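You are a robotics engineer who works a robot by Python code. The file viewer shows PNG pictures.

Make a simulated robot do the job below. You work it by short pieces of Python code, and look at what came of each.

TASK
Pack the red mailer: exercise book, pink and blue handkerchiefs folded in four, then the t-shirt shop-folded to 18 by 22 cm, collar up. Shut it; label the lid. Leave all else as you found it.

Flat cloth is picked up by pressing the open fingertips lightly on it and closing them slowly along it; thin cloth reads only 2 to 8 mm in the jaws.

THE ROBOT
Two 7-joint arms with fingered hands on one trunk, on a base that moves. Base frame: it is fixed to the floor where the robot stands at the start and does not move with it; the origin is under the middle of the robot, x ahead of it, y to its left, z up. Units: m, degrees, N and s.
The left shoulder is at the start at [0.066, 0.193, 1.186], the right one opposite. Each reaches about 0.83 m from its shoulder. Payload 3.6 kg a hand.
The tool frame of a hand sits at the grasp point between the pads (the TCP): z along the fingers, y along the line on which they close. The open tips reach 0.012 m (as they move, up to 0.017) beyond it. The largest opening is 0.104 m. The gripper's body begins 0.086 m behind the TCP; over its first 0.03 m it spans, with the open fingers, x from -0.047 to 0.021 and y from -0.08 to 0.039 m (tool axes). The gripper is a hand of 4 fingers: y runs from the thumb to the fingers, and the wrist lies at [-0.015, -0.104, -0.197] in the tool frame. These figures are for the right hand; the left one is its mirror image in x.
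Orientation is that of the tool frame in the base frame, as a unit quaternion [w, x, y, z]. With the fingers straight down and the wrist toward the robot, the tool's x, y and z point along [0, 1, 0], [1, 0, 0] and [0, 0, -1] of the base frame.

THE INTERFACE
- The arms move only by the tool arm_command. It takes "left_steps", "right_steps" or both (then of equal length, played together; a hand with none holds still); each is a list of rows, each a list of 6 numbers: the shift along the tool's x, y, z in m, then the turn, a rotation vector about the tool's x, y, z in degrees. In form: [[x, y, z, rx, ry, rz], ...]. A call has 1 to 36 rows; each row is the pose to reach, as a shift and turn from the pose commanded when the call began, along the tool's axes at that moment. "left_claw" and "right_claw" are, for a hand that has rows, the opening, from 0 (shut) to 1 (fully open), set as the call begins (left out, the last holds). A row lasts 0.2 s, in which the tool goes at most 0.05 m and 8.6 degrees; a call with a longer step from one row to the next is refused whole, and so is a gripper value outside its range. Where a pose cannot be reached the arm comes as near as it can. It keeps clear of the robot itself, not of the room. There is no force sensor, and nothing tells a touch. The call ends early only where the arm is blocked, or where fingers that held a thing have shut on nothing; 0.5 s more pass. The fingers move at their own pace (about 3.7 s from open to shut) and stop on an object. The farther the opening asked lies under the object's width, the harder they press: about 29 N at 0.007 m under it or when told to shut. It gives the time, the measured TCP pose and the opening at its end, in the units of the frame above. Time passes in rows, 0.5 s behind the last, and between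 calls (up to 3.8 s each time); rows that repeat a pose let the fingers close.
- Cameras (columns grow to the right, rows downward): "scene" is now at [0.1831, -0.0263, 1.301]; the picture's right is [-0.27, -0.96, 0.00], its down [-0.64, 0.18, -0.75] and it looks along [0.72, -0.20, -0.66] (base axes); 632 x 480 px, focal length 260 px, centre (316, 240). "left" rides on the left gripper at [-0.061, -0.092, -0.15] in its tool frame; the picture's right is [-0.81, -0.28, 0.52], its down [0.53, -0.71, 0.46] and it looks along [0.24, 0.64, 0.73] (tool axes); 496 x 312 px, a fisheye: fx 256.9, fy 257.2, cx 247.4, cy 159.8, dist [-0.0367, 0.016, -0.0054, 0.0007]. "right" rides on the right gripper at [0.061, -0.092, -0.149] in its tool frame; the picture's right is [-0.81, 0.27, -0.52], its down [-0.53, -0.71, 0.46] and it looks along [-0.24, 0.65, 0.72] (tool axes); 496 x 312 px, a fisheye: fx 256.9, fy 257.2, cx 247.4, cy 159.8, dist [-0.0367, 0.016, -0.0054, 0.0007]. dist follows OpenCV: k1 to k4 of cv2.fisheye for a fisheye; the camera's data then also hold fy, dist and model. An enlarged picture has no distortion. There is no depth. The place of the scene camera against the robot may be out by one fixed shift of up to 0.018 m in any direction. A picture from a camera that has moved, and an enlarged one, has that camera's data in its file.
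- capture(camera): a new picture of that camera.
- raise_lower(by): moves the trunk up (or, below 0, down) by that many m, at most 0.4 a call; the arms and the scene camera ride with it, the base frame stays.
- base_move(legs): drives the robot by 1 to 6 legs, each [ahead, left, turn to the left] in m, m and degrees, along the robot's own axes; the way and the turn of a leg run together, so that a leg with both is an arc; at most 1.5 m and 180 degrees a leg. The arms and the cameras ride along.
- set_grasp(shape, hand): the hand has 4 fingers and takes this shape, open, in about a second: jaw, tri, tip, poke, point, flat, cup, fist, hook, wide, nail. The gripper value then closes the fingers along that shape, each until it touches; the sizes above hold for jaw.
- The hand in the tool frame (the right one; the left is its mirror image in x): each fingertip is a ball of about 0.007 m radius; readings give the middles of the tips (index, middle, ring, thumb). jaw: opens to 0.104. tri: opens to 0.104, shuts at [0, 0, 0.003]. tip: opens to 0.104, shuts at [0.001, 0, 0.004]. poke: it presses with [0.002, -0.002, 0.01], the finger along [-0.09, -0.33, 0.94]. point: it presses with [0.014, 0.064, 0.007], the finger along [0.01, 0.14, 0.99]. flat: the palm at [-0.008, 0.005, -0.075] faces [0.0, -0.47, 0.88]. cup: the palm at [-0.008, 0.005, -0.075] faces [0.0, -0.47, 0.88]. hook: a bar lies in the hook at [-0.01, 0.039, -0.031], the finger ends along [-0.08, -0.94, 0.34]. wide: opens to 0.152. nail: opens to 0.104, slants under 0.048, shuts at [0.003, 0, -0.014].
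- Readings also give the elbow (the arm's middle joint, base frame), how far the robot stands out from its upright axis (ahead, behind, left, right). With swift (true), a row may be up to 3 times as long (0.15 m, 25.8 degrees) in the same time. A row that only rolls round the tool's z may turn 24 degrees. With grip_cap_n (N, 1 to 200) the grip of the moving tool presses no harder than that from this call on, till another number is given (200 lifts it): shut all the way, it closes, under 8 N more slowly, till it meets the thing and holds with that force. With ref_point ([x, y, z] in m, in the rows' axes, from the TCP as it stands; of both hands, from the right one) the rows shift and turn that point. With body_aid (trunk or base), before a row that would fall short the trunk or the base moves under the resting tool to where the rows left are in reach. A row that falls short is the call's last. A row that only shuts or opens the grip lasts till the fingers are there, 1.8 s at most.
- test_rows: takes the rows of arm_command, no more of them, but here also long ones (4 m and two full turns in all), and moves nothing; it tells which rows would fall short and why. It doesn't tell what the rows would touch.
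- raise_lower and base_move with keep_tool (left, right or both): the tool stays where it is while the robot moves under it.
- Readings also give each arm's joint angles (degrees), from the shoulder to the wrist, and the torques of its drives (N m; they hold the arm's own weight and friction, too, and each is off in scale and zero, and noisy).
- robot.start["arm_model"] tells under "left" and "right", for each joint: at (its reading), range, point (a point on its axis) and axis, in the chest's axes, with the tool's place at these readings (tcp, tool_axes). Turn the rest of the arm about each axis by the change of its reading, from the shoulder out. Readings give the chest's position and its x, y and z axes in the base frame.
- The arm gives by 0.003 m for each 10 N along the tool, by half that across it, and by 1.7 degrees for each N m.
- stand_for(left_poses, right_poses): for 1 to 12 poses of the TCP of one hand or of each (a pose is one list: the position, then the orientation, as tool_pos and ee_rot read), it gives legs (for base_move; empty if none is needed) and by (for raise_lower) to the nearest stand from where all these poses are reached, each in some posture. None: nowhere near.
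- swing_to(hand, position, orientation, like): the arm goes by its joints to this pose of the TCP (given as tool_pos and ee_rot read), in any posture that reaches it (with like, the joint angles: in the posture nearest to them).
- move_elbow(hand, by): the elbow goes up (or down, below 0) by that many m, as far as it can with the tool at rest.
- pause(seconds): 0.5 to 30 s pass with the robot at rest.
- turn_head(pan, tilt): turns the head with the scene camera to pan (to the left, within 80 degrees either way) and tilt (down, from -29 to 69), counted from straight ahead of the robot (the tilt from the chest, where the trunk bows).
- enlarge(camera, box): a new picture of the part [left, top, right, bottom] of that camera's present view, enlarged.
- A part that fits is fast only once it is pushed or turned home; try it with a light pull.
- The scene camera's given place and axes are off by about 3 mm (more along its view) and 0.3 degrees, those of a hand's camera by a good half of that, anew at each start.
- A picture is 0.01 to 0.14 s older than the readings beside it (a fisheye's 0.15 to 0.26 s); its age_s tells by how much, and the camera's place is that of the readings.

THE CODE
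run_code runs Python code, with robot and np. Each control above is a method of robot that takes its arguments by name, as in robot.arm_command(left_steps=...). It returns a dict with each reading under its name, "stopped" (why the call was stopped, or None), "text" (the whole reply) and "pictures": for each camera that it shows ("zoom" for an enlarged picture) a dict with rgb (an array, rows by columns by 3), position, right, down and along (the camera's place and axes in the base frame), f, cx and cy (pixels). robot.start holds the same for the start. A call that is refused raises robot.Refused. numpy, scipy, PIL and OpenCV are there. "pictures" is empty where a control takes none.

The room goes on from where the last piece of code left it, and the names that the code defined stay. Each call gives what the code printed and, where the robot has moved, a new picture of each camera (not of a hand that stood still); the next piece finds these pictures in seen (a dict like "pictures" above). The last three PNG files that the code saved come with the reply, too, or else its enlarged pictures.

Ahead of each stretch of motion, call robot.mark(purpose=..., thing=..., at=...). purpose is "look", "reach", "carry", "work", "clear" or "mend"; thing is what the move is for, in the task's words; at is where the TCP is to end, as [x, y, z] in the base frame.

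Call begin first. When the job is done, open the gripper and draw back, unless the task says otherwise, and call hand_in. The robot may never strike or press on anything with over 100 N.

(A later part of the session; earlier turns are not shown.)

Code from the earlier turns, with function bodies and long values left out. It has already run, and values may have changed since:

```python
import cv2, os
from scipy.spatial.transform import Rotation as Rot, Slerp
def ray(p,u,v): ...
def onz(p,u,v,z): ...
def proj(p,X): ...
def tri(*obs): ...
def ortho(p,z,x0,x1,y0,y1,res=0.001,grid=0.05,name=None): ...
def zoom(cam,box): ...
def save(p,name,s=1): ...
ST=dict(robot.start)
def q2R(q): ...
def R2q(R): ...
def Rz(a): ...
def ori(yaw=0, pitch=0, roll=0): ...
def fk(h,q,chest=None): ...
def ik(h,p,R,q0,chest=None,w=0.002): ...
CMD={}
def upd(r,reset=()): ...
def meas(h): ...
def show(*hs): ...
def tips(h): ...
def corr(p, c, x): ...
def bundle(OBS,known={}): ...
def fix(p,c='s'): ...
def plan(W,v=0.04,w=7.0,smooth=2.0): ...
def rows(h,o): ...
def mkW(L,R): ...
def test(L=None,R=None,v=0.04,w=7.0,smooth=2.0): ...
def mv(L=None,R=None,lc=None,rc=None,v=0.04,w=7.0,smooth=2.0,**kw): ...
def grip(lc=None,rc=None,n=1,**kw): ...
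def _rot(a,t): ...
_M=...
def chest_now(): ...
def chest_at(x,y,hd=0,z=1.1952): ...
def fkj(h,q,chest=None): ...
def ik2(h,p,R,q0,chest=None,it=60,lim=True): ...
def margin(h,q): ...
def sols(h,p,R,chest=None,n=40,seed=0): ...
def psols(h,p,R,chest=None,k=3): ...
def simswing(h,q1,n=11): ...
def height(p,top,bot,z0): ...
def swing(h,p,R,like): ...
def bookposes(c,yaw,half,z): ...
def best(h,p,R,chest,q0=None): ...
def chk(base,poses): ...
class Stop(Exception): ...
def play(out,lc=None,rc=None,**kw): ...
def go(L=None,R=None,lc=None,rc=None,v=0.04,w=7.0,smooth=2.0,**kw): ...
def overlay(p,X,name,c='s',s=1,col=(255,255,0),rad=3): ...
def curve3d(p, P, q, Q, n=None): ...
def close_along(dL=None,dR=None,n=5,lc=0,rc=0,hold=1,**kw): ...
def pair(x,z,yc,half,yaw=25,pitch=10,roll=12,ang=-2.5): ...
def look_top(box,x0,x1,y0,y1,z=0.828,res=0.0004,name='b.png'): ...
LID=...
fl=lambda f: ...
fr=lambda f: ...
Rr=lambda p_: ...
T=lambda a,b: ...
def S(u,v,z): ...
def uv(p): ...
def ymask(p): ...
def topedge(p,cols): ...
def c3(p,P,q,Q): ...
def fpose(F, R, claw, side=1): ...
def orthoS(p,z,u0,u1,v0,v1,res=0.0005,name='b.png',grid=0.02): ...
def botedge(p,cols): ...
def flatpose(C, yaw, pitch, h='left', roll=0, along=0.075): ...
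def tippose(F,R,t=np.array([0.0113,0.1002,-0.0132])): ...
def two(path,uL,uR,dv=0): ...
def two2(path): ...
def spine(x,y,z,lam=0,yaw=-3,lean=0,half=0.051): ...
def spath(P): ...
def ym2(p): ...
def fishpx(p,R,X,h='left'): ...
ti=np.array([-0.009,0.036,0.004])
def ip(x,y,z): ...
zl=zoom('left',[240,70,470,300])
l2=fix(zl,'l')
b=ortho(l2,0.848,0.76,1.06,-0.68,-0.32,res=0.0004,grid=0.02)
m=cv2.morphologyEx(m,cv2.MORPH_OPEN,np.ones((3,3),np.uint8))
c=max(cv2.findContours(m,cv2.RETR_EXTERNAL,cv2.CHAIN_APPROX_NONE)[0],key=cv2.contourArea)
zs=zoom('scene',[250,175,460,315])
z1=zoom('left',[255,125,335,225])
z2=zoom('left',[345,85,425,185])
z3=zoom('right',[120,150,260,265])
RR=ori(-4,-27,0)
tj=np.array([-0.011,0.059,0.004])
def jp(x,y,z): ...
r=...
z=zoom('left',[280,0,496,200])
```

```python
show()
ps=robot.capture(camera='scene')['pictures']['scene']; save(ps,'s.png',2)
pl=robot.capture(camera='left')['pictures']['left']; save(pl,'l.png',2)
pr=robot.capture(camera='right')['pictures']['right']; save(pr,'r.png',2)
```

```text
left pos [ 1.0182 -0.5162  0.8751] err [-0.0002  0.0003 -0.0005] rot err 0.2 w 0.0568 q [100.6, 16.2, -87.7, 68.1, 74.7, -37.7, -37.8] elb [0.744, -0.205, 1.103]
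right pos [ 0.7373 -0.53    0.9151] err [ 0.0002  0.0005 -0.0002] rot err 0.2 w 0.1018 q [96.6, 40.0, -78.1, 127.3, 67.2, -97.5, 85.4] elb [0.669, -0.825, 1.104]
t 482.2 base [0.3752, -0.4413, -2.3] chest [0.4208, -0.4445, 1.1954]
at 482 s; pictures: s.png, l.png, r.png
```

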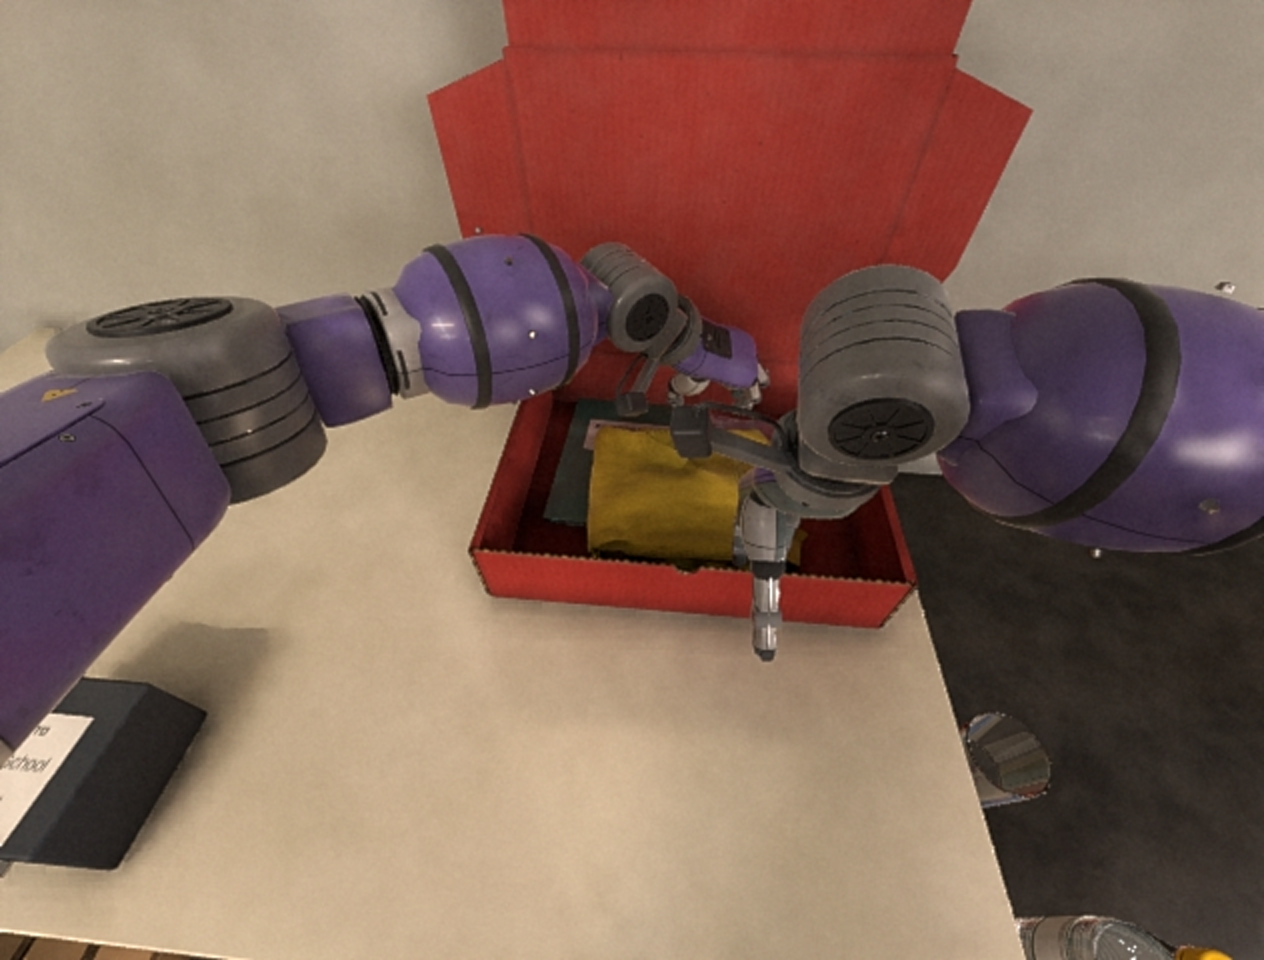

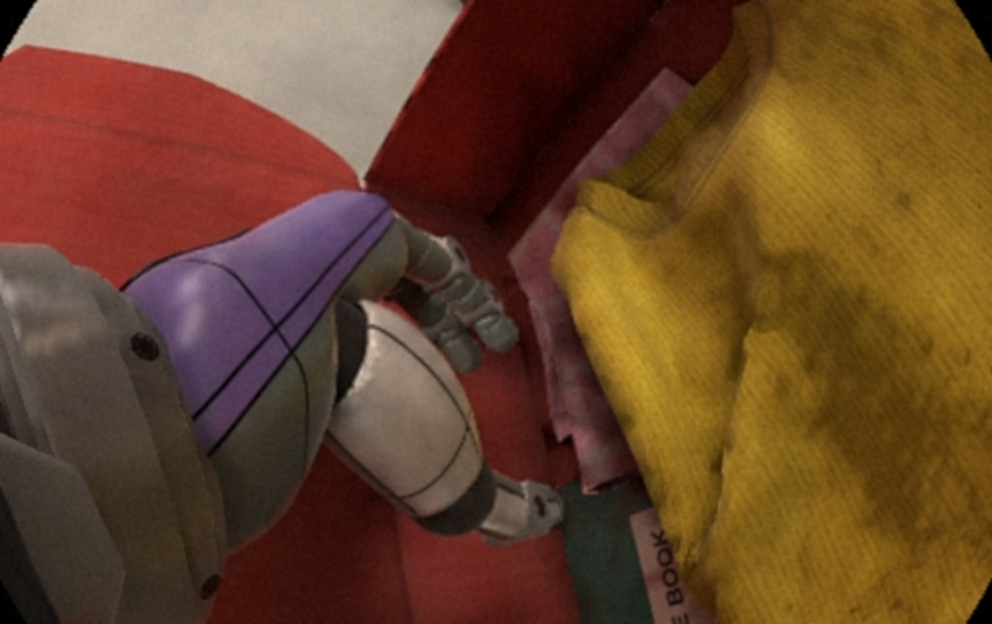

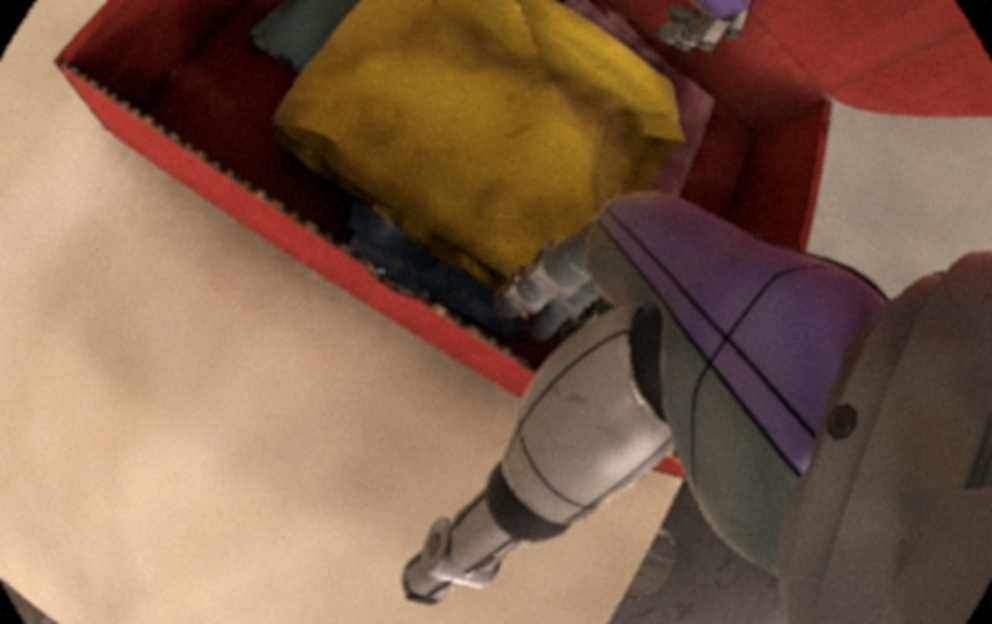

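```python
print('L tips',tips('left').round(4)); print('R tips',tips('right').round(4)); print(ti,tj)
zl=zoom('left',[200,20,440,312]); zr=zoom('right',[120,0,380,200])
save(zl,'zl.png',1); save(zr,'zr.png',1)
print(zl['rgb'].shape)
```

```text
L tips [[ 1.0164 -0.5529  0.8678]
 [ 1.0311 -0.5511  0.874 ]
 [ 1.0152 -0.5083  0.935 ]
 [ 1.0156 -0.4796  0.8724]]
R tips [[ 0.7879 -0.5275  0.8862]
 [ 0.7866 -0.5449  0.8845]
 [ 0.7885 -0.5617  0.8882]
 [ 0.6833 -0.5261  0.9406]]
[-0.009  0.036  0.004] [-0.011  0.059  0.004]
(496, 496, 3)
at 482 s; pictures: zl.png, zr.png
```

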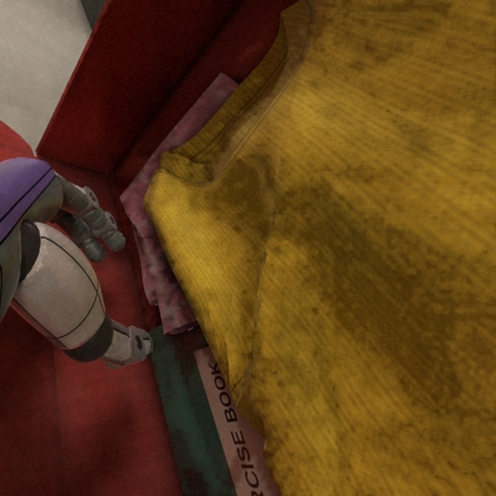

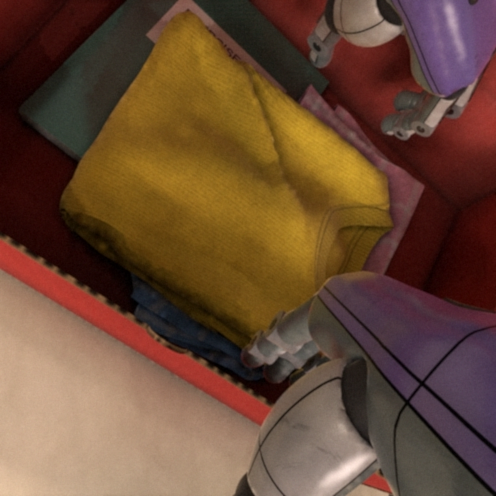

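```python
robot.mark(purpose='work',thing='t-shirt',at=[float(a) for a in ip(0.980,-0.553,0.848)[0]])
go(L=[ip(1.016,-0.553,0.847)],R=[jp(0.787,-0.548,0.846)],v=0.02)
show();print(tips('left').round(4),tips('right').round(4))
zl=zoom('left',[200,20,440,312]); zr=zoom('right',[120,20,380,220])
save(zl,'zl.png',1); save(zr,'zr.png',1)
```

```text
left pos [ 1.0186 -0.5165  0.8549] err [0.0002 0.     0.0003] rot err 0.2 w 0.0568 q [99.5, 15.3, -89.6, 65.9, 75.5, -34.9, -39.0] elb [0.742, -0.209, 1.096]
right pos [ 0.7369 -0.5333  0.8762] err [-0.0002  0.0002 -0.0001] rot err 0.2 w 0.1018 q [92.2, 40.7, -81.0, 125.7, 61.1, -93.7, 84.0] elb [0.659, -0.828, 1.085]
t 483.3 base [0.3752, -0.4413, -2.3] chest [0.4208, -0.4445, 1.1954]
[[ 1.0168 -0.5532  0.8476]
 [ 1.0315 -0.5514  0.8538]
 [ 1.0156 -0.5086  0.9148]
 [ 1.016  -0.4799  0.8522]] [[ 0.7875 -0.5308  0.8473]
 [ 0.7862 -0.5482  0.8456]
 [ 0.7881 -0.565   0.8493]
 [ 0.6829 -0.5294  0.9017]]
at 483 s; pictures: scene, right, left, zl.png, zr.png
```

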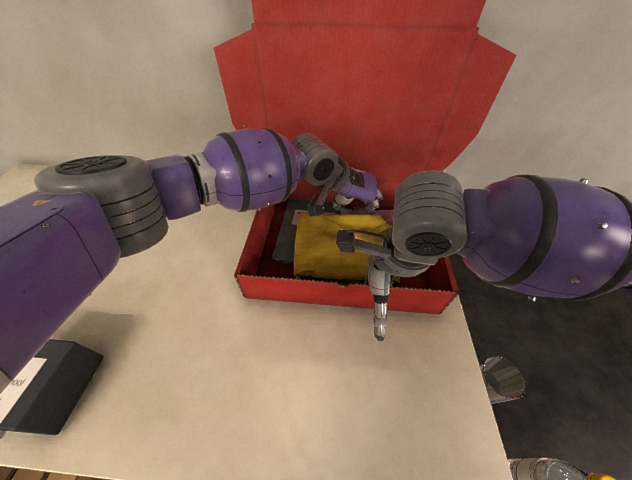

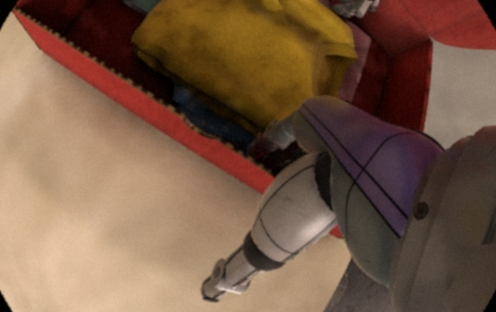

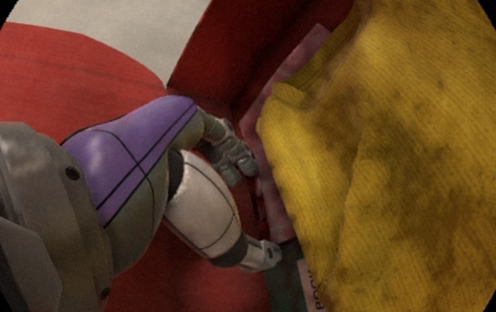

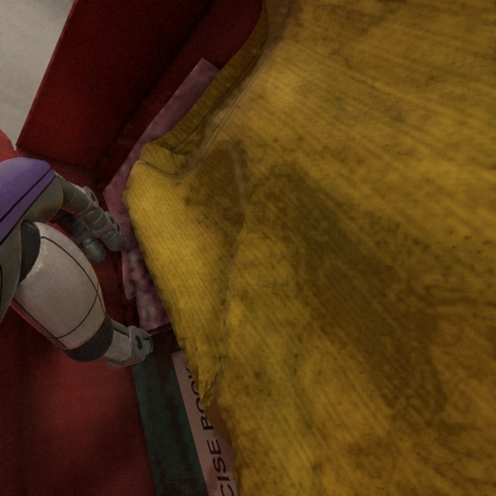

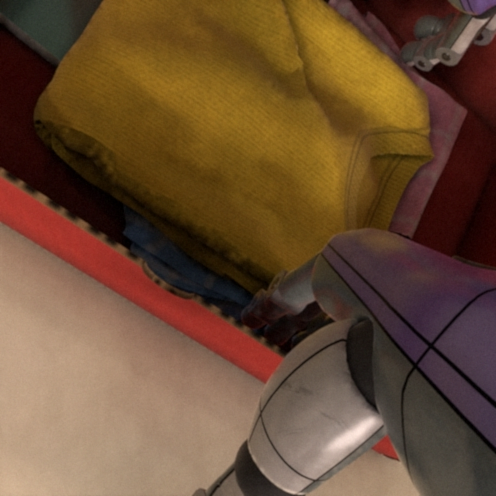

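```python
go(L=[ip(0.982,-0.553,0.848)],R=[jp(0.824,-0.549,0.847)],v=0.012)
show();print(tips('left').round(4),tips('right').round(4))
zl=zoom('left',[200,20,440,312]); zr=zoom('right',[120,20,380,220])
save(zl,'zl.png',1); save(zr,'zr.png',1)
```

```text
left pos [ 0.9845 -0.5164  0.8553] err [ 0.0001  0.0001 -0.0003] rot err 0.1 w 0.0568 q [99.0, 19.6, -90.6, 77.5, 65.0, -36.2, -26.3] elb [0.738, -0.186, 1.094]
right pos [ 0.7733 -0.5338  0.8777] err [-0.0008  0.0007  0.0004] rot err 0.3 w 0.1018 q [93.4, 38.8, -79.7, 118.0, 62.4, -92.3, 78.3] elb [0.667, -0.819, 1.088]
t 484.8 base [0.3752, -0.4413, -2.3] chest [0.4207, -0.4444, 1.1954]
[[ 0.9828 -0.5531  0.848 ]
 [ 0.9975 -0.5513  0.8542]
 [ 0.9815 -0.5085  0.9152]
 [ 0.9818 -0.4798  0.8526]] [[ 0.8238 -0.5312  0.8488]
 [ 0.8226 -0.5486  0.847 ]
 [ 0.8245 -0.5654  0.8507]
 [ 0.7194 -0.53    0.9033]]
at 485 s; pictures: scene, right, left, zl.png, zr.png
```

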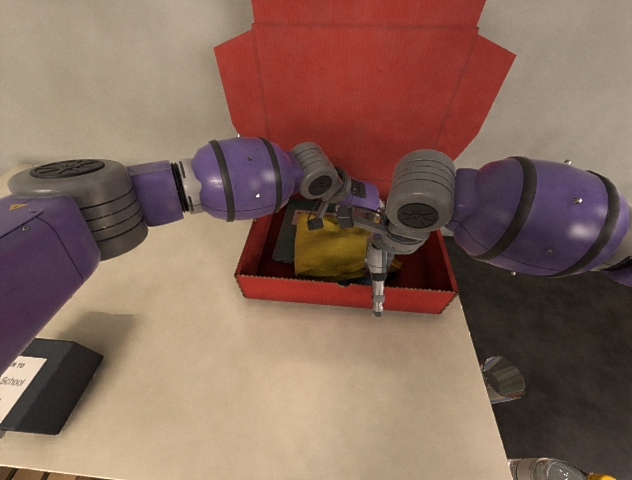

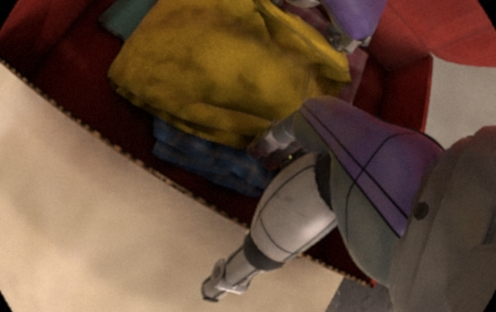

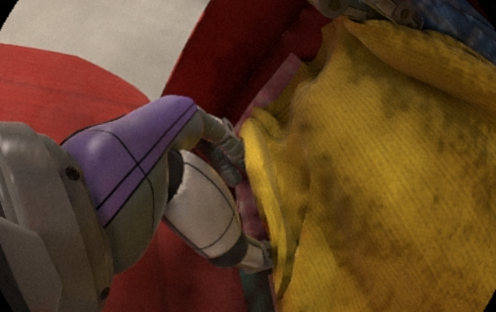

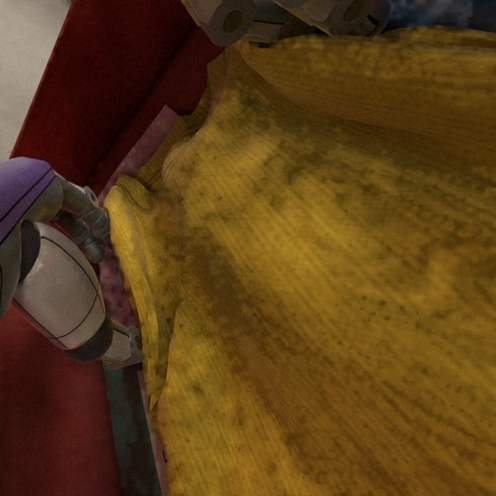

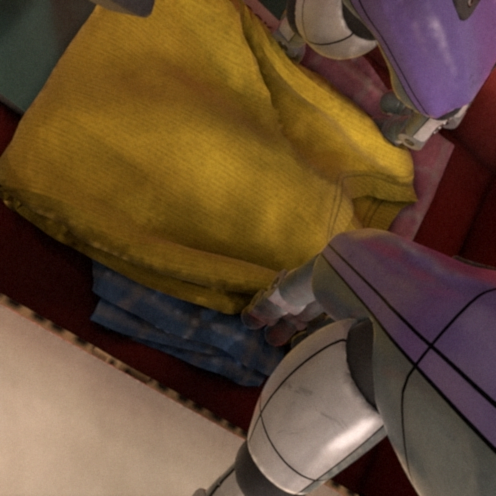

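```python
robot.mark(purpose='clear',thing='t-shirt',at=[0.963,-0.44,1.07])
Lw=[ip(1.008,-0.553,0.850),ip(1.008,-0.55,0.93),(np.array([0.963,-0.44,1.07]),ori(-84,-12,2))]
Rw=[jp(0.798,-0.549,0.849),jp(0.795,-0.555,0.94),(np.array([0.70,-0.64,1.02]),ori(5,-5,0))]
go(L=Lw,R=Rw,v=0.03,smooth=1.0)
show()
z=zoom('left',[240,70,470,300]); zf=fix(z,'l')
ortho(zf,0.848,0.75,1.06,-0.68,-0.32,0.0005,0.02,'o.png'); save(z,'z.png',1.5)
```

```text
Traceback (most recent call last):
  File "code204", line 5, in <module>
    go(L=Lw,R=Rw,v=0.03,smooth=1.0)
    ~~^^^^^^^^^^^^^^^^^^^^^^^^^^^^^
  File "code39", line 13, in go
    if 'every row is in reach' not in r['text']: raise Stop(r['text'])
                                                 ^^^^^^^^^^^^^^^^^^^^^
Stop: right hand would fall short: row 9, 10, 11 (row 9: joint 4 at its end (1 is at the shoulder); short by 0.022 m and 4.0 degrees; the last pose is in reach with the trunk moved by 0.1 m; with body_aid the robot looks for a place from which the rows are in reach)
left fingertips at the last pose, as now bent (base frame): [[0.958, -0.475, 1.058], [0.975, -0.473, 1.059], [0.986, -0.442, 1.126], [0.959, -0.403, 1.075]]
right fingertips at the last pose, as now bent (base frame): [[0.756, -0.629, 1.012], [0.759, -0.646, 1.011], [0.761, -0.663, 1.015], [0.64, -0.645, 1.023]]
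at 485 s; pictures: scene
```

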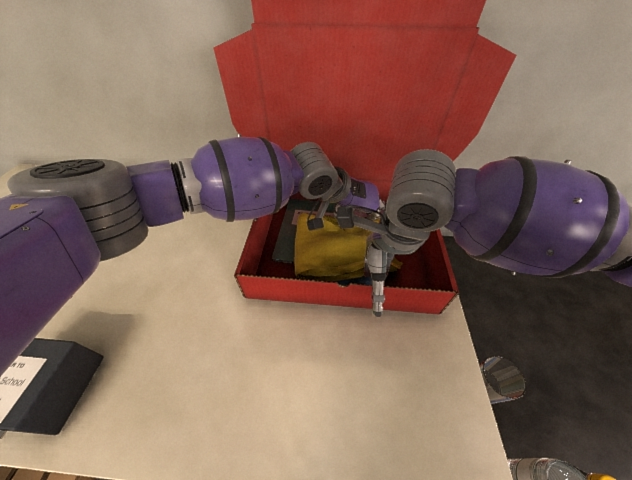

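```python
Rw=[jp(0.798,-0.549,0.849),jp(0.795,-0.555,0.94),(np.array([0.80,-0.70,1.02]),ori(5,0,0))]
go(L=Lw,R=Rw,v=0.03,smooth=1.0)
show()
z=zoom('left',[240,70,470,300]); zf=fix(z,'l')
ortho(zf,0.848,0.75,1.06,-0.68,-0.32,0.0005,0.02,'o.png'); save(z,'z.png',1.5)
```

```text
left pos [ 0.9632 -0.4393  1.0697] err [ 0.0002  0.0007 -0.0003] rot err 0.2 w 0.0568 q [122.3, 18.5, -80.2, 63.1, 103.0, -81.4, -37.2] elb [0.751, -0.192, 1.221]
right pos [ 0.7997 -0.6999  1.0206] err [-0.0003  0.0001  0.0006] rot err 0.2 w 0.1018 q [99.5, 78.1, -64.3, 135.7, 65.6, -74.9, 51.6] elb [0.51, -0.941, 1.172]
t 487.8 base [0.3752, -0.4412, -2.3] chest [0.4209, -0.4444, 1.1953]
at 488 s; pictures: scene, right, left, o.png, z.png
```

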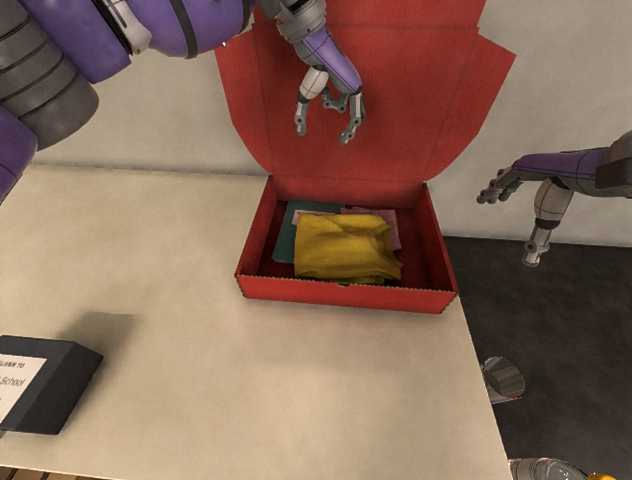

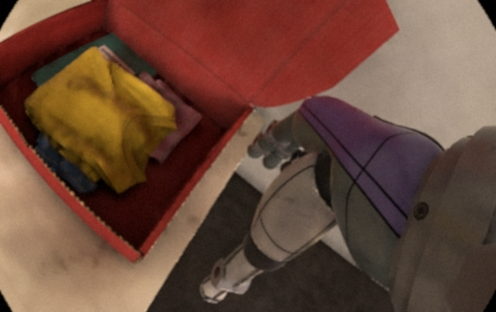

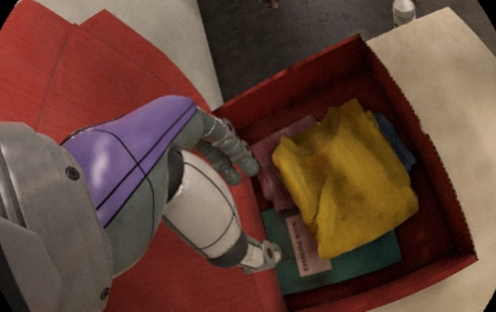

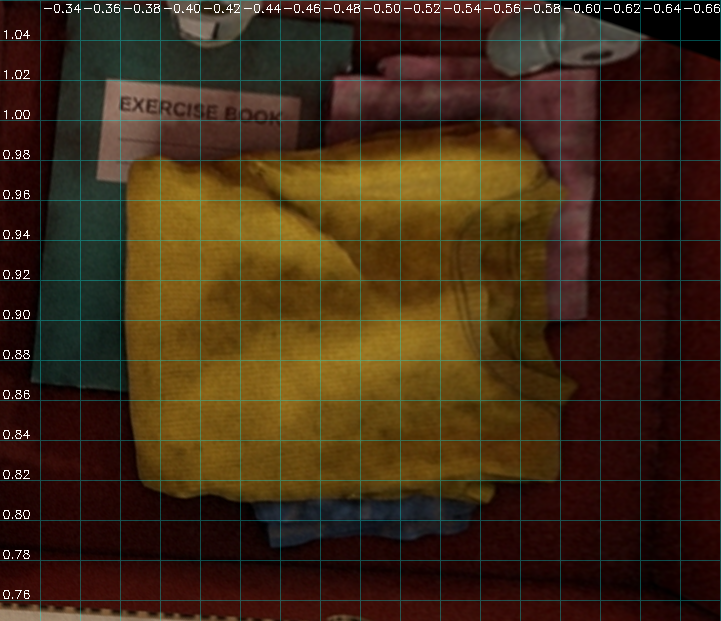

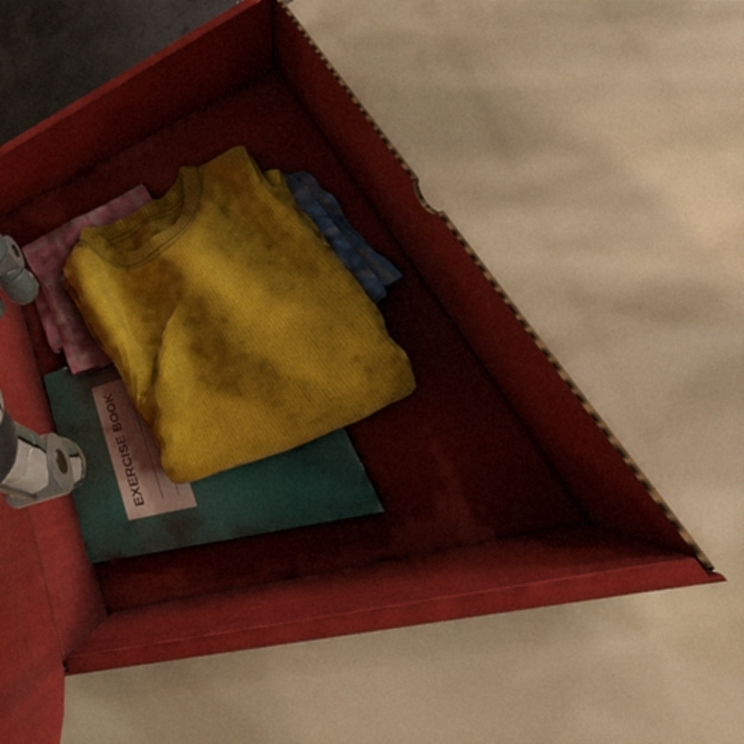

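```python
zs=zoom('scene',[270,180,430,310]); save(zs,'zs.png',1.5)
zr=zoom('right',[10,20,230,220]); save(zr,'zr.png',1.5)
zl=zoom('left',[0,0,230,200]); save(zl,'zl.png',1.5)
print(LID if 'LID' in globals() else None)
```

```text
{'TL': (array([ 1.06  , -0.3184,  1.1967]), [0.0004, 0.0004]), 'TR': (array([ 1.0321, -0.6587,  1.2011]), [0.0025, 0.0025]), 'flapR': (array([ 1.0375, -0.7383,  1.1644]), [0.0012, 0.0012]), 'flapL': (array([ 1.067 , -0.2459,  1.165 ]), [0.0012, 0.0012])}
at 488 s; pictures: zs.png, zr.png, zl.png
```

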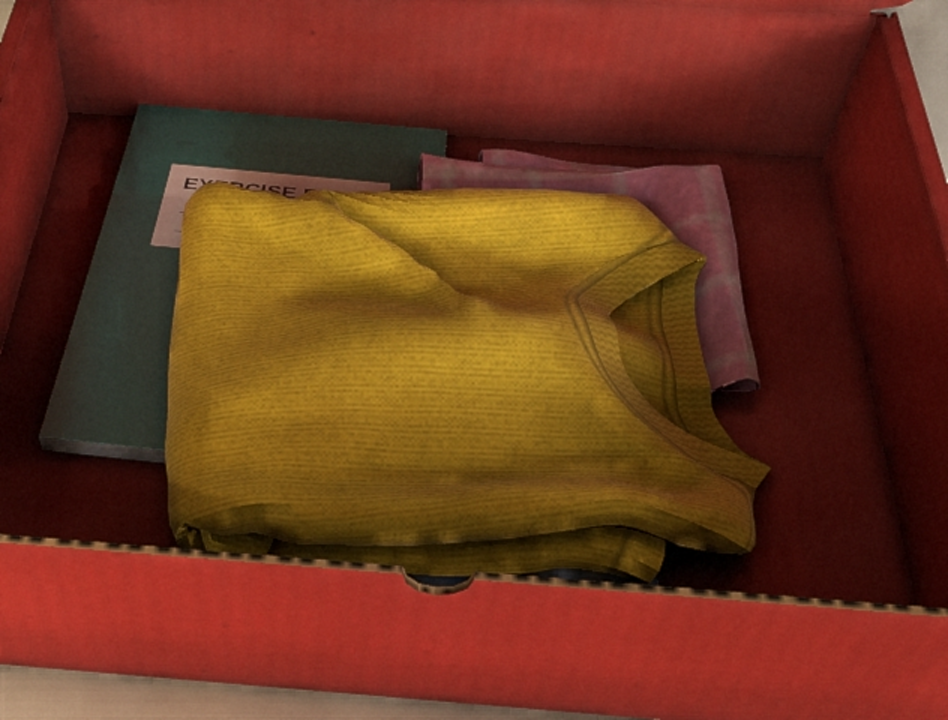

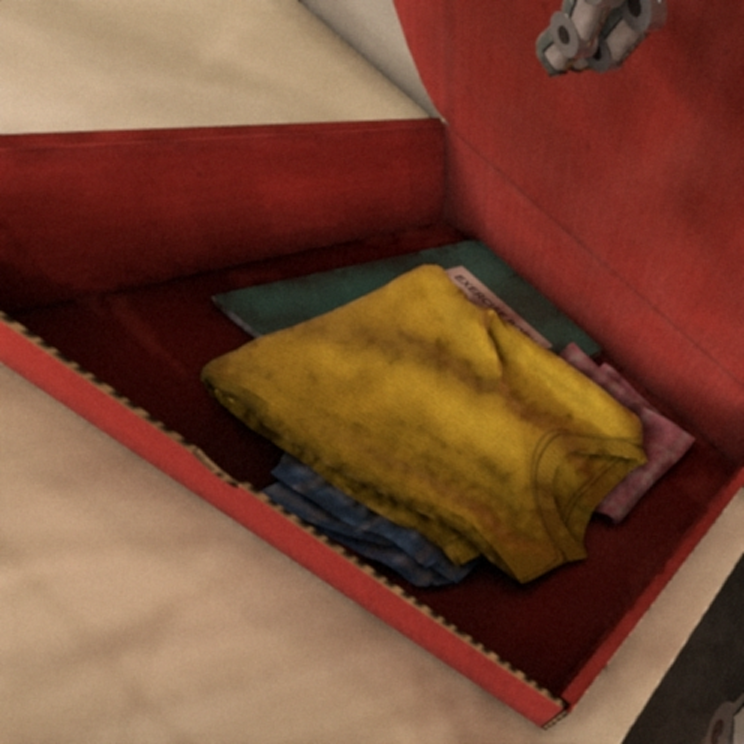

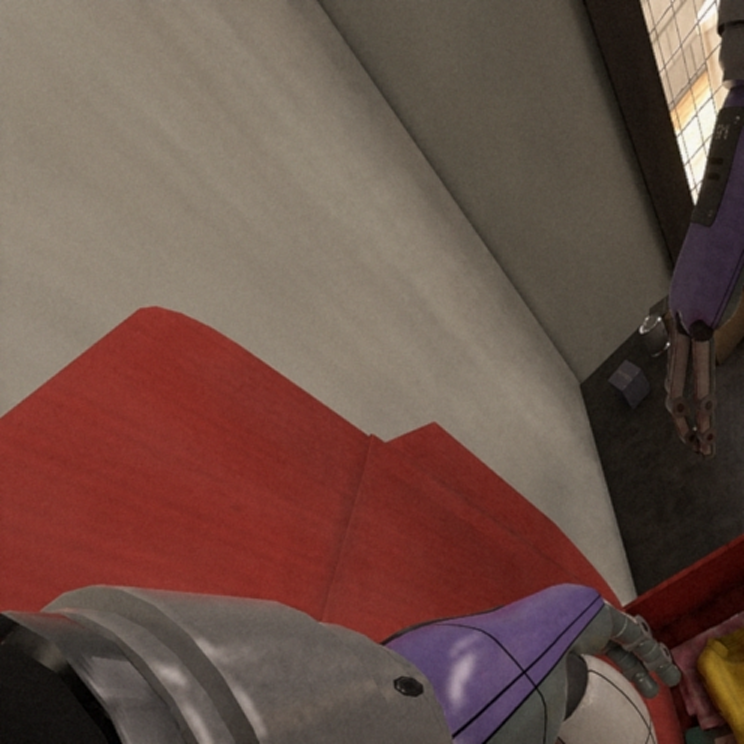

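```python
robot.mark(purpose='look',thing='red mailer lid',at=[float(a) for a in CMD['right'][0]])
r=upd(robot.turn_head(pan=-1,tilt=33))
ps=robot.capture(camera='scene')['pictures']['scene']; save(ps,'s.png',2)
zl0=zoom('left',[0,0,230,200])
print(ps['position'],ps['along'])
```

```text
[ 0.5653 -0.4515  1.3161] [ 0.8381 -0.0443 -0.5438]
at 489 s; pictures: scene, s.png
```

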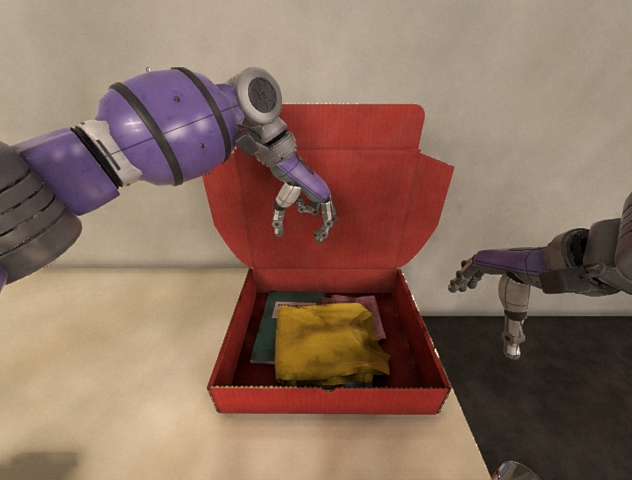

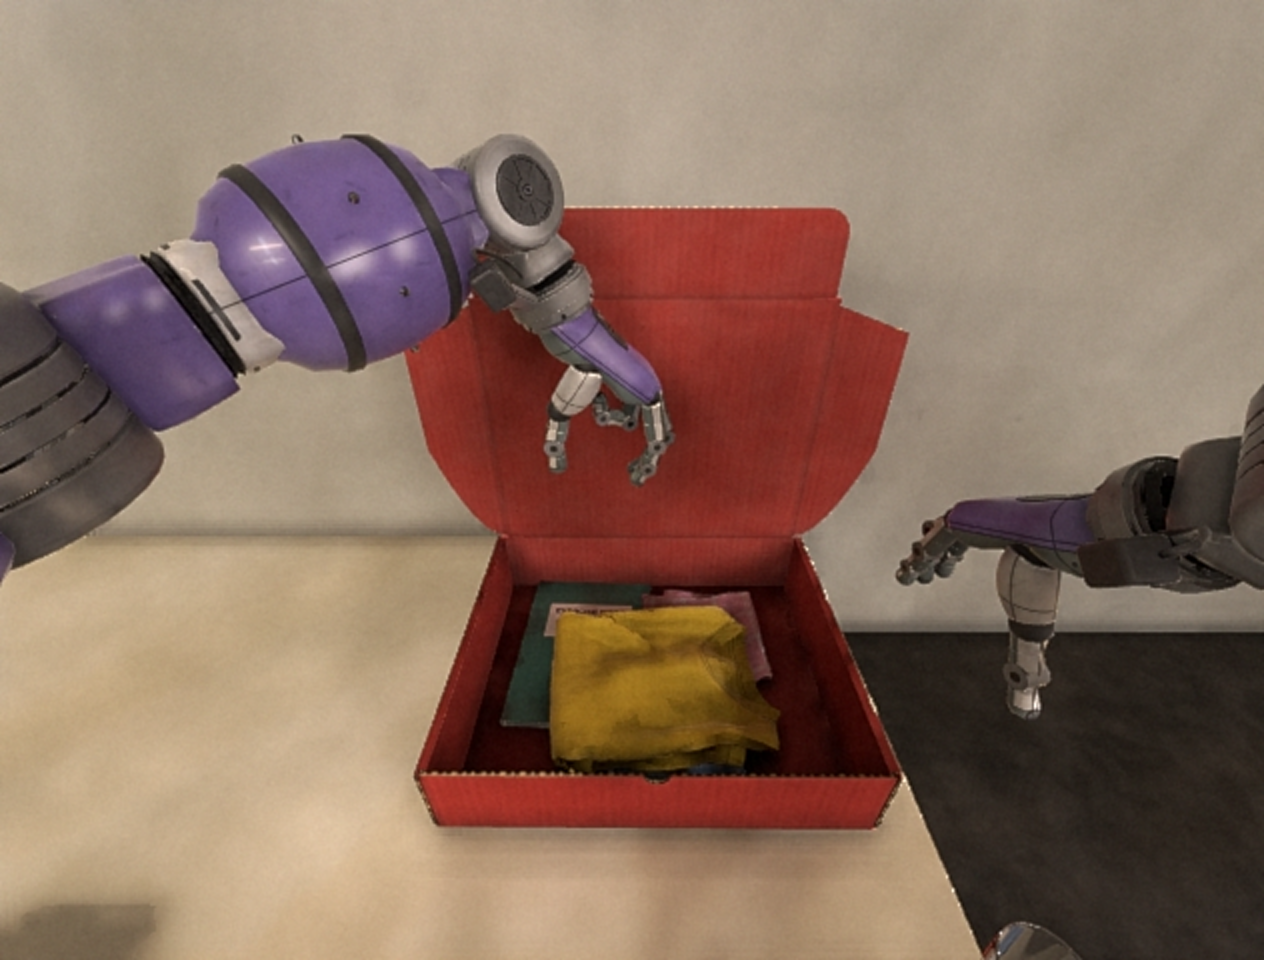

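```python
zs=zoom('scene',[330,90,490,290]); save(zs,'zs.png',1.5); print(zs['rgb'].shape)
zl=zoom('left',[20,0,130,90]); save(zl,'zl.png',1.5); print(zl['rgb'].shape)
zr=zoom('right',[200,0,420,130]); save(zr,'zr.png',1.5); print(zr['rgb'].shape)
```

```text
(480, 632, 3)
(496, 496, 3)
(496, 496, 3)
at 489 s; pictures: zs.png, zl.png, zr.png
```

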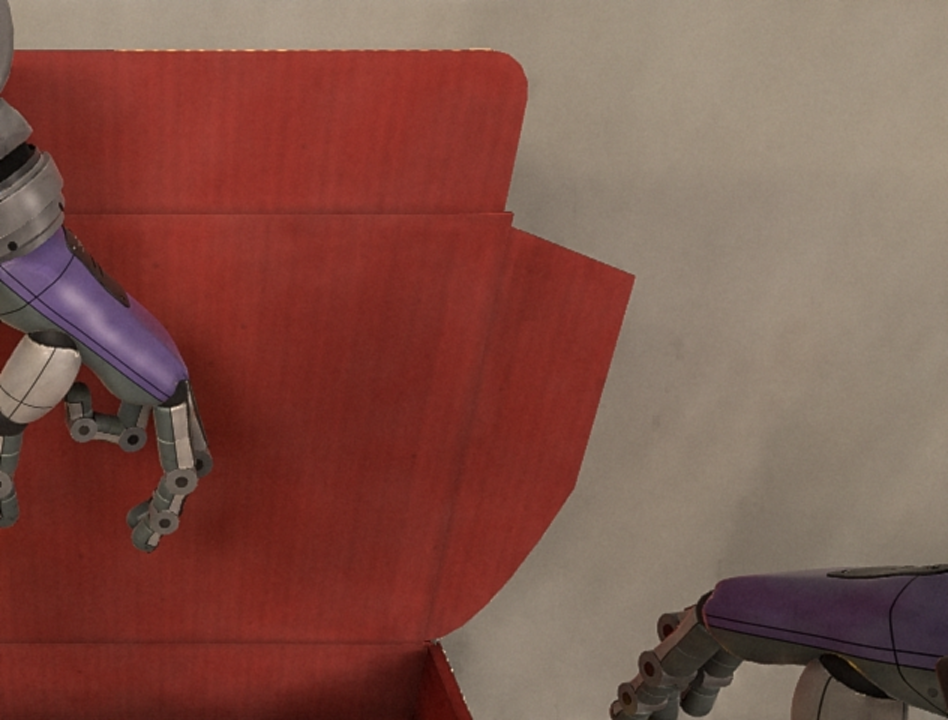

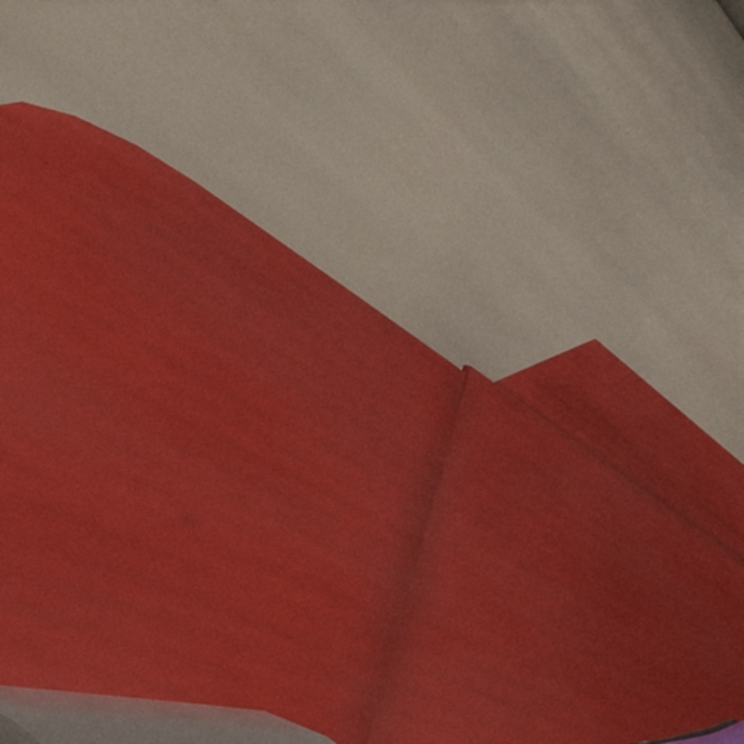

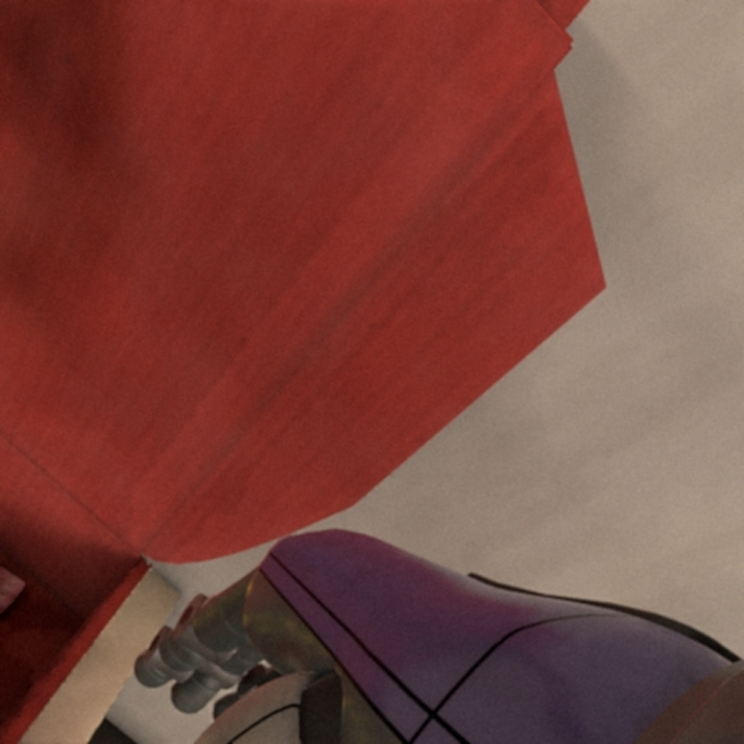

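```python
S=fix(zs,'s');Lc=fix(zl,'l');Rc=fix(zr,'r');k=1/1.5
def T(*o): return tri(*[(p,u*k,v*k) for p,u,v in o])
print('TR',T((S,513,212),(Lc,466,366),(Rc,572,40)))
print('notch',T((S,512,227),(Lc,494,382),(Rc,554,70)))
print('flapR',T((S,635,276),(Lc,596,340),(Rc,605,287)))
print('flap kink',T((S,575,488),(Rc,355,504)))
print('hingeR',T((S,432,641),(Rc,143,556)))
# tuck corner: curve matching
Q=[(492,49),(510,53),(522,65),(528,82),(524,115),(507,211)]
for u,v in[(22,102),(75,117),(137,146),(200,185),(330,275)]:
    t=np.linspace(0,len(Q)-1,200);Qa=np.array(Q,float);D=np.stack([np.interp(t,range(len(Q)),Qa[:,i]) for i in(0,1)],1)
    X,e=min([T((Lc,u,v),(S,a,b)) for a,b in D],key=lambda x:x[1][0]);print(X.round(4),e)
```

```text
TR (array([ 1.0488, -0.6722,  1.1969]), [0.0006, 0.0005, 0.0005])
notch (array([ 1.0487, -0.6739,  1.1894]), [0.001, 0.0008, 0.0008])
flapR (array([ 1.0441, -0.7462,  1.1632]), [0.0012, 0.0008, 0.0011])
flap kink (array([ 1.0473, -0.7479,  1.0299]), [0.0004, 0.0004])
hingeR (array([ 1.0436, -0.6763,  0.9122]), [0.001, 0.001])
[ 1.0482 -0.6531  1.2715] [0.0, 0.0]
[ 1.0476 -0.6598  1.2666] [0.0, 0.0]
[ 1.0471 -0.6644  1.2593] [0.0, 0.0]
[ 1.0463 -0.6651  1.2503] [0.0, 0.0]
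[ 1.0466 -0.6663  1.2277] [0.0, 0.0]
at 489 s; pictures: none, as the robot has not moved
```

```python
BY=-3.0;H0=np.array([1.0595,-0.4955,0.910]);RB=Rz(BY)
def B(u,v,z): return np.array([H0[0],H0[1],0])+RB@np.array([u,v,z])
def toB(X): return RB.T@(np.array(X)-np.array([H0[0],H0[1],0]))
def onplane(p,u,v,X0,n):
    o,d=ray(p,u,v); return o+d*np.dot(X0-o,n)/np.dot(d,n)
X0=np.array([1.0480,-0.672,1.1]);n=RB[:,0]
for u,v in[(432,641),(442,637),(460,627),(480,611),(500,592),(520,568),(545,533),(575,488),(635,276),(512,227),(513,212),(430,625),(455,500),(480,345),(500,240),(300,213),(300,643),(300,49)]:
    print((u,v),toB(onplane(S,u*k,v*k,X0,n)).round(4))
for h in('left','right'): print(h,[j['range'] for j in robot.start['arm_model'][h]['joints']] if 'joints' in robot.start['arm_model'][h] else robot.start['arm_model'][h].keys())
```

```text
(432, 641) [-0.0022 -0.1829  0.9101]
(442, 637) [-0.0022 -0.1892  0.9137]
(460, 627) [-0.0022 -0.2     0.9224]
(480, 611) [-0.0022 -0.2109  0.936 ]
(500, 592) [-0.0022 -0.2211  0.9518]
(520, 568) [-0.0022 -0.2301  0.9712]
(545, 533) [-0.0022 -0.24    0.9983]
(575, 488) [-0.0022 -0.2508  1.0313]
(635, 276) [-0.0022 -0.2498  1.1635]
(512, 227) [-0.0022 -0.1773  1.1896]
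(513, 212) [-0.0022 -0.1761  1.1973]
(430, 625) [-0.0022 -0.1792  0.9241]
(455, 500) [-0.0022 -0.178   1.0227]
(480, 345) [-0.0022 -0.1734  1.1242]
(500, 240) [-0.0022 -0.1723  1.1828]
(300, 213) [-0.0022 -0.0645  1.1967]
(300, 643) [-0.0022 -0.092   0.9084]
(300, 49) [-0.0022 -0.0572  1.2731]
left dict_keys(['at', 'range', 'point', 'axis', 'slides', 'tcp', 'tool_axes'])
right dict_keys(['at', 'range', 'point', 'axis', 'slides', 'tcp', 'tool_axes'])
at 489 s; pictures: none, as the robot has not moved
```

```python
print(_M['right'][3].T, _M['left'][3].T)
ZC=1.197;UC=-0.001
def tuckpose(beta,r=0.035,v=-0.04,p=None,du=0,dz=0,yaw=0):
    b=np.radians(beta);p=beta if p is None else p
    return (B(UC-r*np.sin(b)+du,v,ZC+r*np.cos(b)+dz),ori(BY+yaw,p,0))
def sidepose(h,beta,s=0.19,alpha=90,r=0.035,tilt=30,hb=None,dw=0,dn=0):
    # pinch on a side flap folded by beta, lid open by alpha; hb: the hand's own fold angle
    sg=1 if h=='left' else -1;hb=beta if hb is None else hb
    b=np.radians(beta)
    loc=np.array([UC-r*np.sin(b)+dn,sg*(0.175+r*np.cos(b)+dw),s])
    Rl=Rot.from_euler('y',-(90-alpha),degrees=True).as_matrix()
    return (H0+RB@Rl@loc, RB@Rl@ori(sg*hb,0,-sg*(90-tilt)))
def track(h,poses,q0=None):
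    q=np.array(ST[h+'_joints'] if q0 is None else q0,float)
    for p,R in poses:
        q1,P=ik2(h,np.array(p),R,q)
        if q1 is None: print('  none',p.round(3));continue
        q=q1;print('  ',p.round(3),'m%.0f'%margin(h,q).min(),q.round(0),'elb',np.round(P[3],2),'wr',np.round(P[5],2))
print([k for k in ST if 'joint' in k])
track('right',[tuckpose(0,0.10,p=35),tuckpose(0,0.03,p=35,du=-0.01)]+[tuckpose(b) for b in(45,60,75,90,105,115,125)])
track('left',[(np.array([0.92,-0.30,1.08]),ori(-40,0,-20)),(np.array([0.92,-0.22,1.1]),ori(0,0,-40)),sidepose('left',0,hb=40,dw=0.05,dn=-0.01)]+[sidepose('left',b) for b in(45,60,75,90)]+[sidepose('left',90,alpha=a) for a in(75,60,45,30)])
```

```text
[[ -66.  -23. -147.    2. -164. -115. -172.]
 [ 170.  147.  147.  144.  164.  115.  172.]] [[ -66.  -23. -147.    2. -164. -115. -172.]
 [ 170.  147.  147.  144.  164.  115.  172.]]
['left_joint angles', 'left_joint torques', 'right_joint angles', 'right_joint torques', "left joints allow a turn about the tool's z of", "right joints allow a turn about the tool's z of"]
Traceback (most recent call last):
  File "code211", line 21, in <module>
    track('right',[tuckpose(0,0.10,p=35),tuckpose(0,0.03,p=35,du=-0.01)]+[tuckpose(b) for b in(45,60,75,90,105,115,125)])
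    ~~~~~^^^^^^^^^^^^^^^^^^^^^^^^^^^^^^^^^^^^^^^^^^^^^^^^^^^^^^^^^^^^^^^^^^^^^^^^^^^^^^^^^^^^^^^^^^^^^^^^^^^^^^^^^^^^^^^^
  File "code211", line 15, in track
    q=np.array(ST[h+'_joints'] if q0 is None else q0,float)
               ~~^^^^^^^^^^^^^
KeyError: 'right_joints'
at 489 s; pictures: none, as the robot has not moved
```

```python
def track(h,poses,q0=None):
    q=np.array(ST[h+'_joint angles'] if q0 is None else q0,float)
    for p,R in poses:
        q1,P=ik2(h,np.array(p),R,q)
        if q1 is None: print('  none',p.round(3));continue
        q=q1;print('  ',p.round(3),'m%.0f'%margin(h,q).min(),q.round(0),'elb',np.round(P[3],2),'wr',np.round(P[5],2))
    return q
print('right')
qr=track('right',[tuckpose(0,0.10,p=35),tuckpose(0,0.03,p=35,du=-0.01)]+[tuckpose(b) for b in(45,60,75,90,105,115,125)])
print('right side');track('right',[sidepose('right',0,hb=40,dw=0.05,dn=-0.01)]+[sidepose('right',b) for b in(45,60,75,90)]+[sidepose('right',90,alpha=a) for a in(75,60,45,30)],qr)
print('left')
track('left',[(np.array([0.92,-0.30,1.08]),ori(-40,0,-20)),(np.array([0.92,-0.22,1.1]),ori(0,0,-40)),sidepose('left',0,hb=40,dw=0.05,dn=-0.01)]+[sidepose('left',b) for b in(45,60,75,90)]+[sidepose('left',90,alpha=a) for a in(75,60,45,30)]);
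```

```text
right
   [ 1.056 -0.535  1.297] m35 [126.  23. -64.  84.  35. -80.  53.] elb [ 0.72 -0.75  1.25] wr [ 0.86 -0.54  1.4 ]
   [ 1.046 -0.535  1.227] m35 [119.  27. -67.  95.  29. -80.  60.] elb [ 0.72 -0.77  1.21] wr [ 0.85 -0.54  1.33]
   [ 1.032 -0.534  1.222] m36 [115.  31. -69. 105.  17. -79.  68.] elb [ 0.71 -0.79  1.19] wr [ 0.82 -0.54  1.29]
   [ 1.026 -0.534  1.214] m32 [109.  34. -74. 112.  -6. -76.  78.] elb [ 0.7  -0.8   1.16] wr [ 0.8  -0.54  1.22]
   [ 1.023 -0.534  1.206] m33 [102.  35. -78. 111. -31. -74.  88.] elb [ 0.69 -0.8   1.12] wr [ 0.8  -0.54  1.16]
   [ 1.021 -0.534  1.197] m40 [ 96.  33. -82. 104. -55. -74. 101.] elb [ 0.69 -0.79  1.09] wr [ 0.82 -0.54  1.09]
   [ 1.023 -0.534  1.188] m37 [ 93.  29. -84.  91. -77. -78. 115.] elb [ 0.69 -0.77  1.07] wr [ 0.86 -0.54  1.04]
   [ 1.025 -0.534  1.182] m31 [ 92.  24. -86.  78. -88. -84. 125.] elb [ 0.7  -0.75  1.07] wr [ 0.89 -0.54  1.  ]
   [ 1.028 -0.534  1.177] m23 [ 92.  18. -87.  62. -96. -92. 135.] elb [ 0.71 -0.72  1.06] wr [ 0.93 -0.54  0.98]
right side
   [ 1.035 -0.755  1.1  ] m47 [103.  67. -72.  97.  51. -36. 109.] elb [ 0.57 -0.92  1.16] wr [ 0.84 -0.81  1.19]
   [ 1.023 -0.694  1.1  ] m36 [101.  62. -71. 108.  34. -51. 128.] elb [ 0.59 -0.91  1.15] wr [ 0.82 -0.74  1.19]
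   [ 1.018 -0.686  1.1  ] m30 [101.  55. -70. 113.  22. -74. 142.] elb [ 0.62 -0.88  1.14] wr [ 0.81 -0.67  1.19]
   [ 1.015 -0.677  1.1  ] m20 [102.  45. -72. 111.  16. -95. 151.] elb [ 0.66 -0.85  1.13] wr [ 0.82 -0.61  1.19]
   [ 1.014 -0.668  1.1  ] m3 [ 104.   34.  -73.  103.   12. -112.  157.] elb [ 0.7  -0.8   1.13] wr [ 0.84 -0.55  1.19]
  none [ 0.967 -0.666  1.084]
   [ 0.924 -0.664  1.057] m0 [  75.   39.  -72.  121.  -35. -113.  172.] elb [ 0.63 -0.82  1.02] wr [ 0.73 -0.55  1.04]
  none [ 0.891 -0.662  1.019]
  none [ 0.868 -0.661  0.974]
left
   [ 0.92 -0.3   1.08] m48 [115.  55. -75.  92. 108. -67.   4.] elb [ 0.66 -0.02  1.19] wr [ 0.89 -0.17  1.26]
   [ 0.92 -0.22  1.1 ] m39 [112.  76. -75. 105. 102. -49.  42.] elb [0.56 0.04 1.19] wr [ 0.82 -0.08  1.24]
   [ 1.062 -0.235  1.1  ] m46 [107.  61. -77.  98.  45. -38. 117.] elb [0.63 0.   1.16] wr [ 0.87 -0.16  1.19]
   [ 1.044 -0.295  1.1  ] m36 [105.  55. -76. 108.  31. -54. 133.] elb [ 0.65 -0.02  1.15] wr [ 0.85 -0.23  1.19]
   [ 1.038 -0.302  1.1  ] m26 [105.  48. -75. 111.  21. -77. 146.] elb [ 0.68 -0.05  1.15] wr [ 0.83 -0.29  1.19]
   [ 1.034 -0.31   1.1  ] m18 [106.  38. -77. 108.  17. -97. 154.] elb [ 0.71 -0.09  1.14] wr [ 0.83 -0.35  1.19]
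   [ 1.033 -0.319  1.1  ] m2 [ 107.   26.  -78.   99.   14. -113.  160.] elb [ 0.74 -0.15  1.14] wr [ 0.85 -0.41  1.19]
  none [ 0.985 -0.316  1.084]
  none [ 0.943 -0.314  1.057]
  none [ 0.909 -0.312  1.019]
  none [ 0.886 -0.311  0.974]
at 489 s; pictures: none, as the robot has not moved
```

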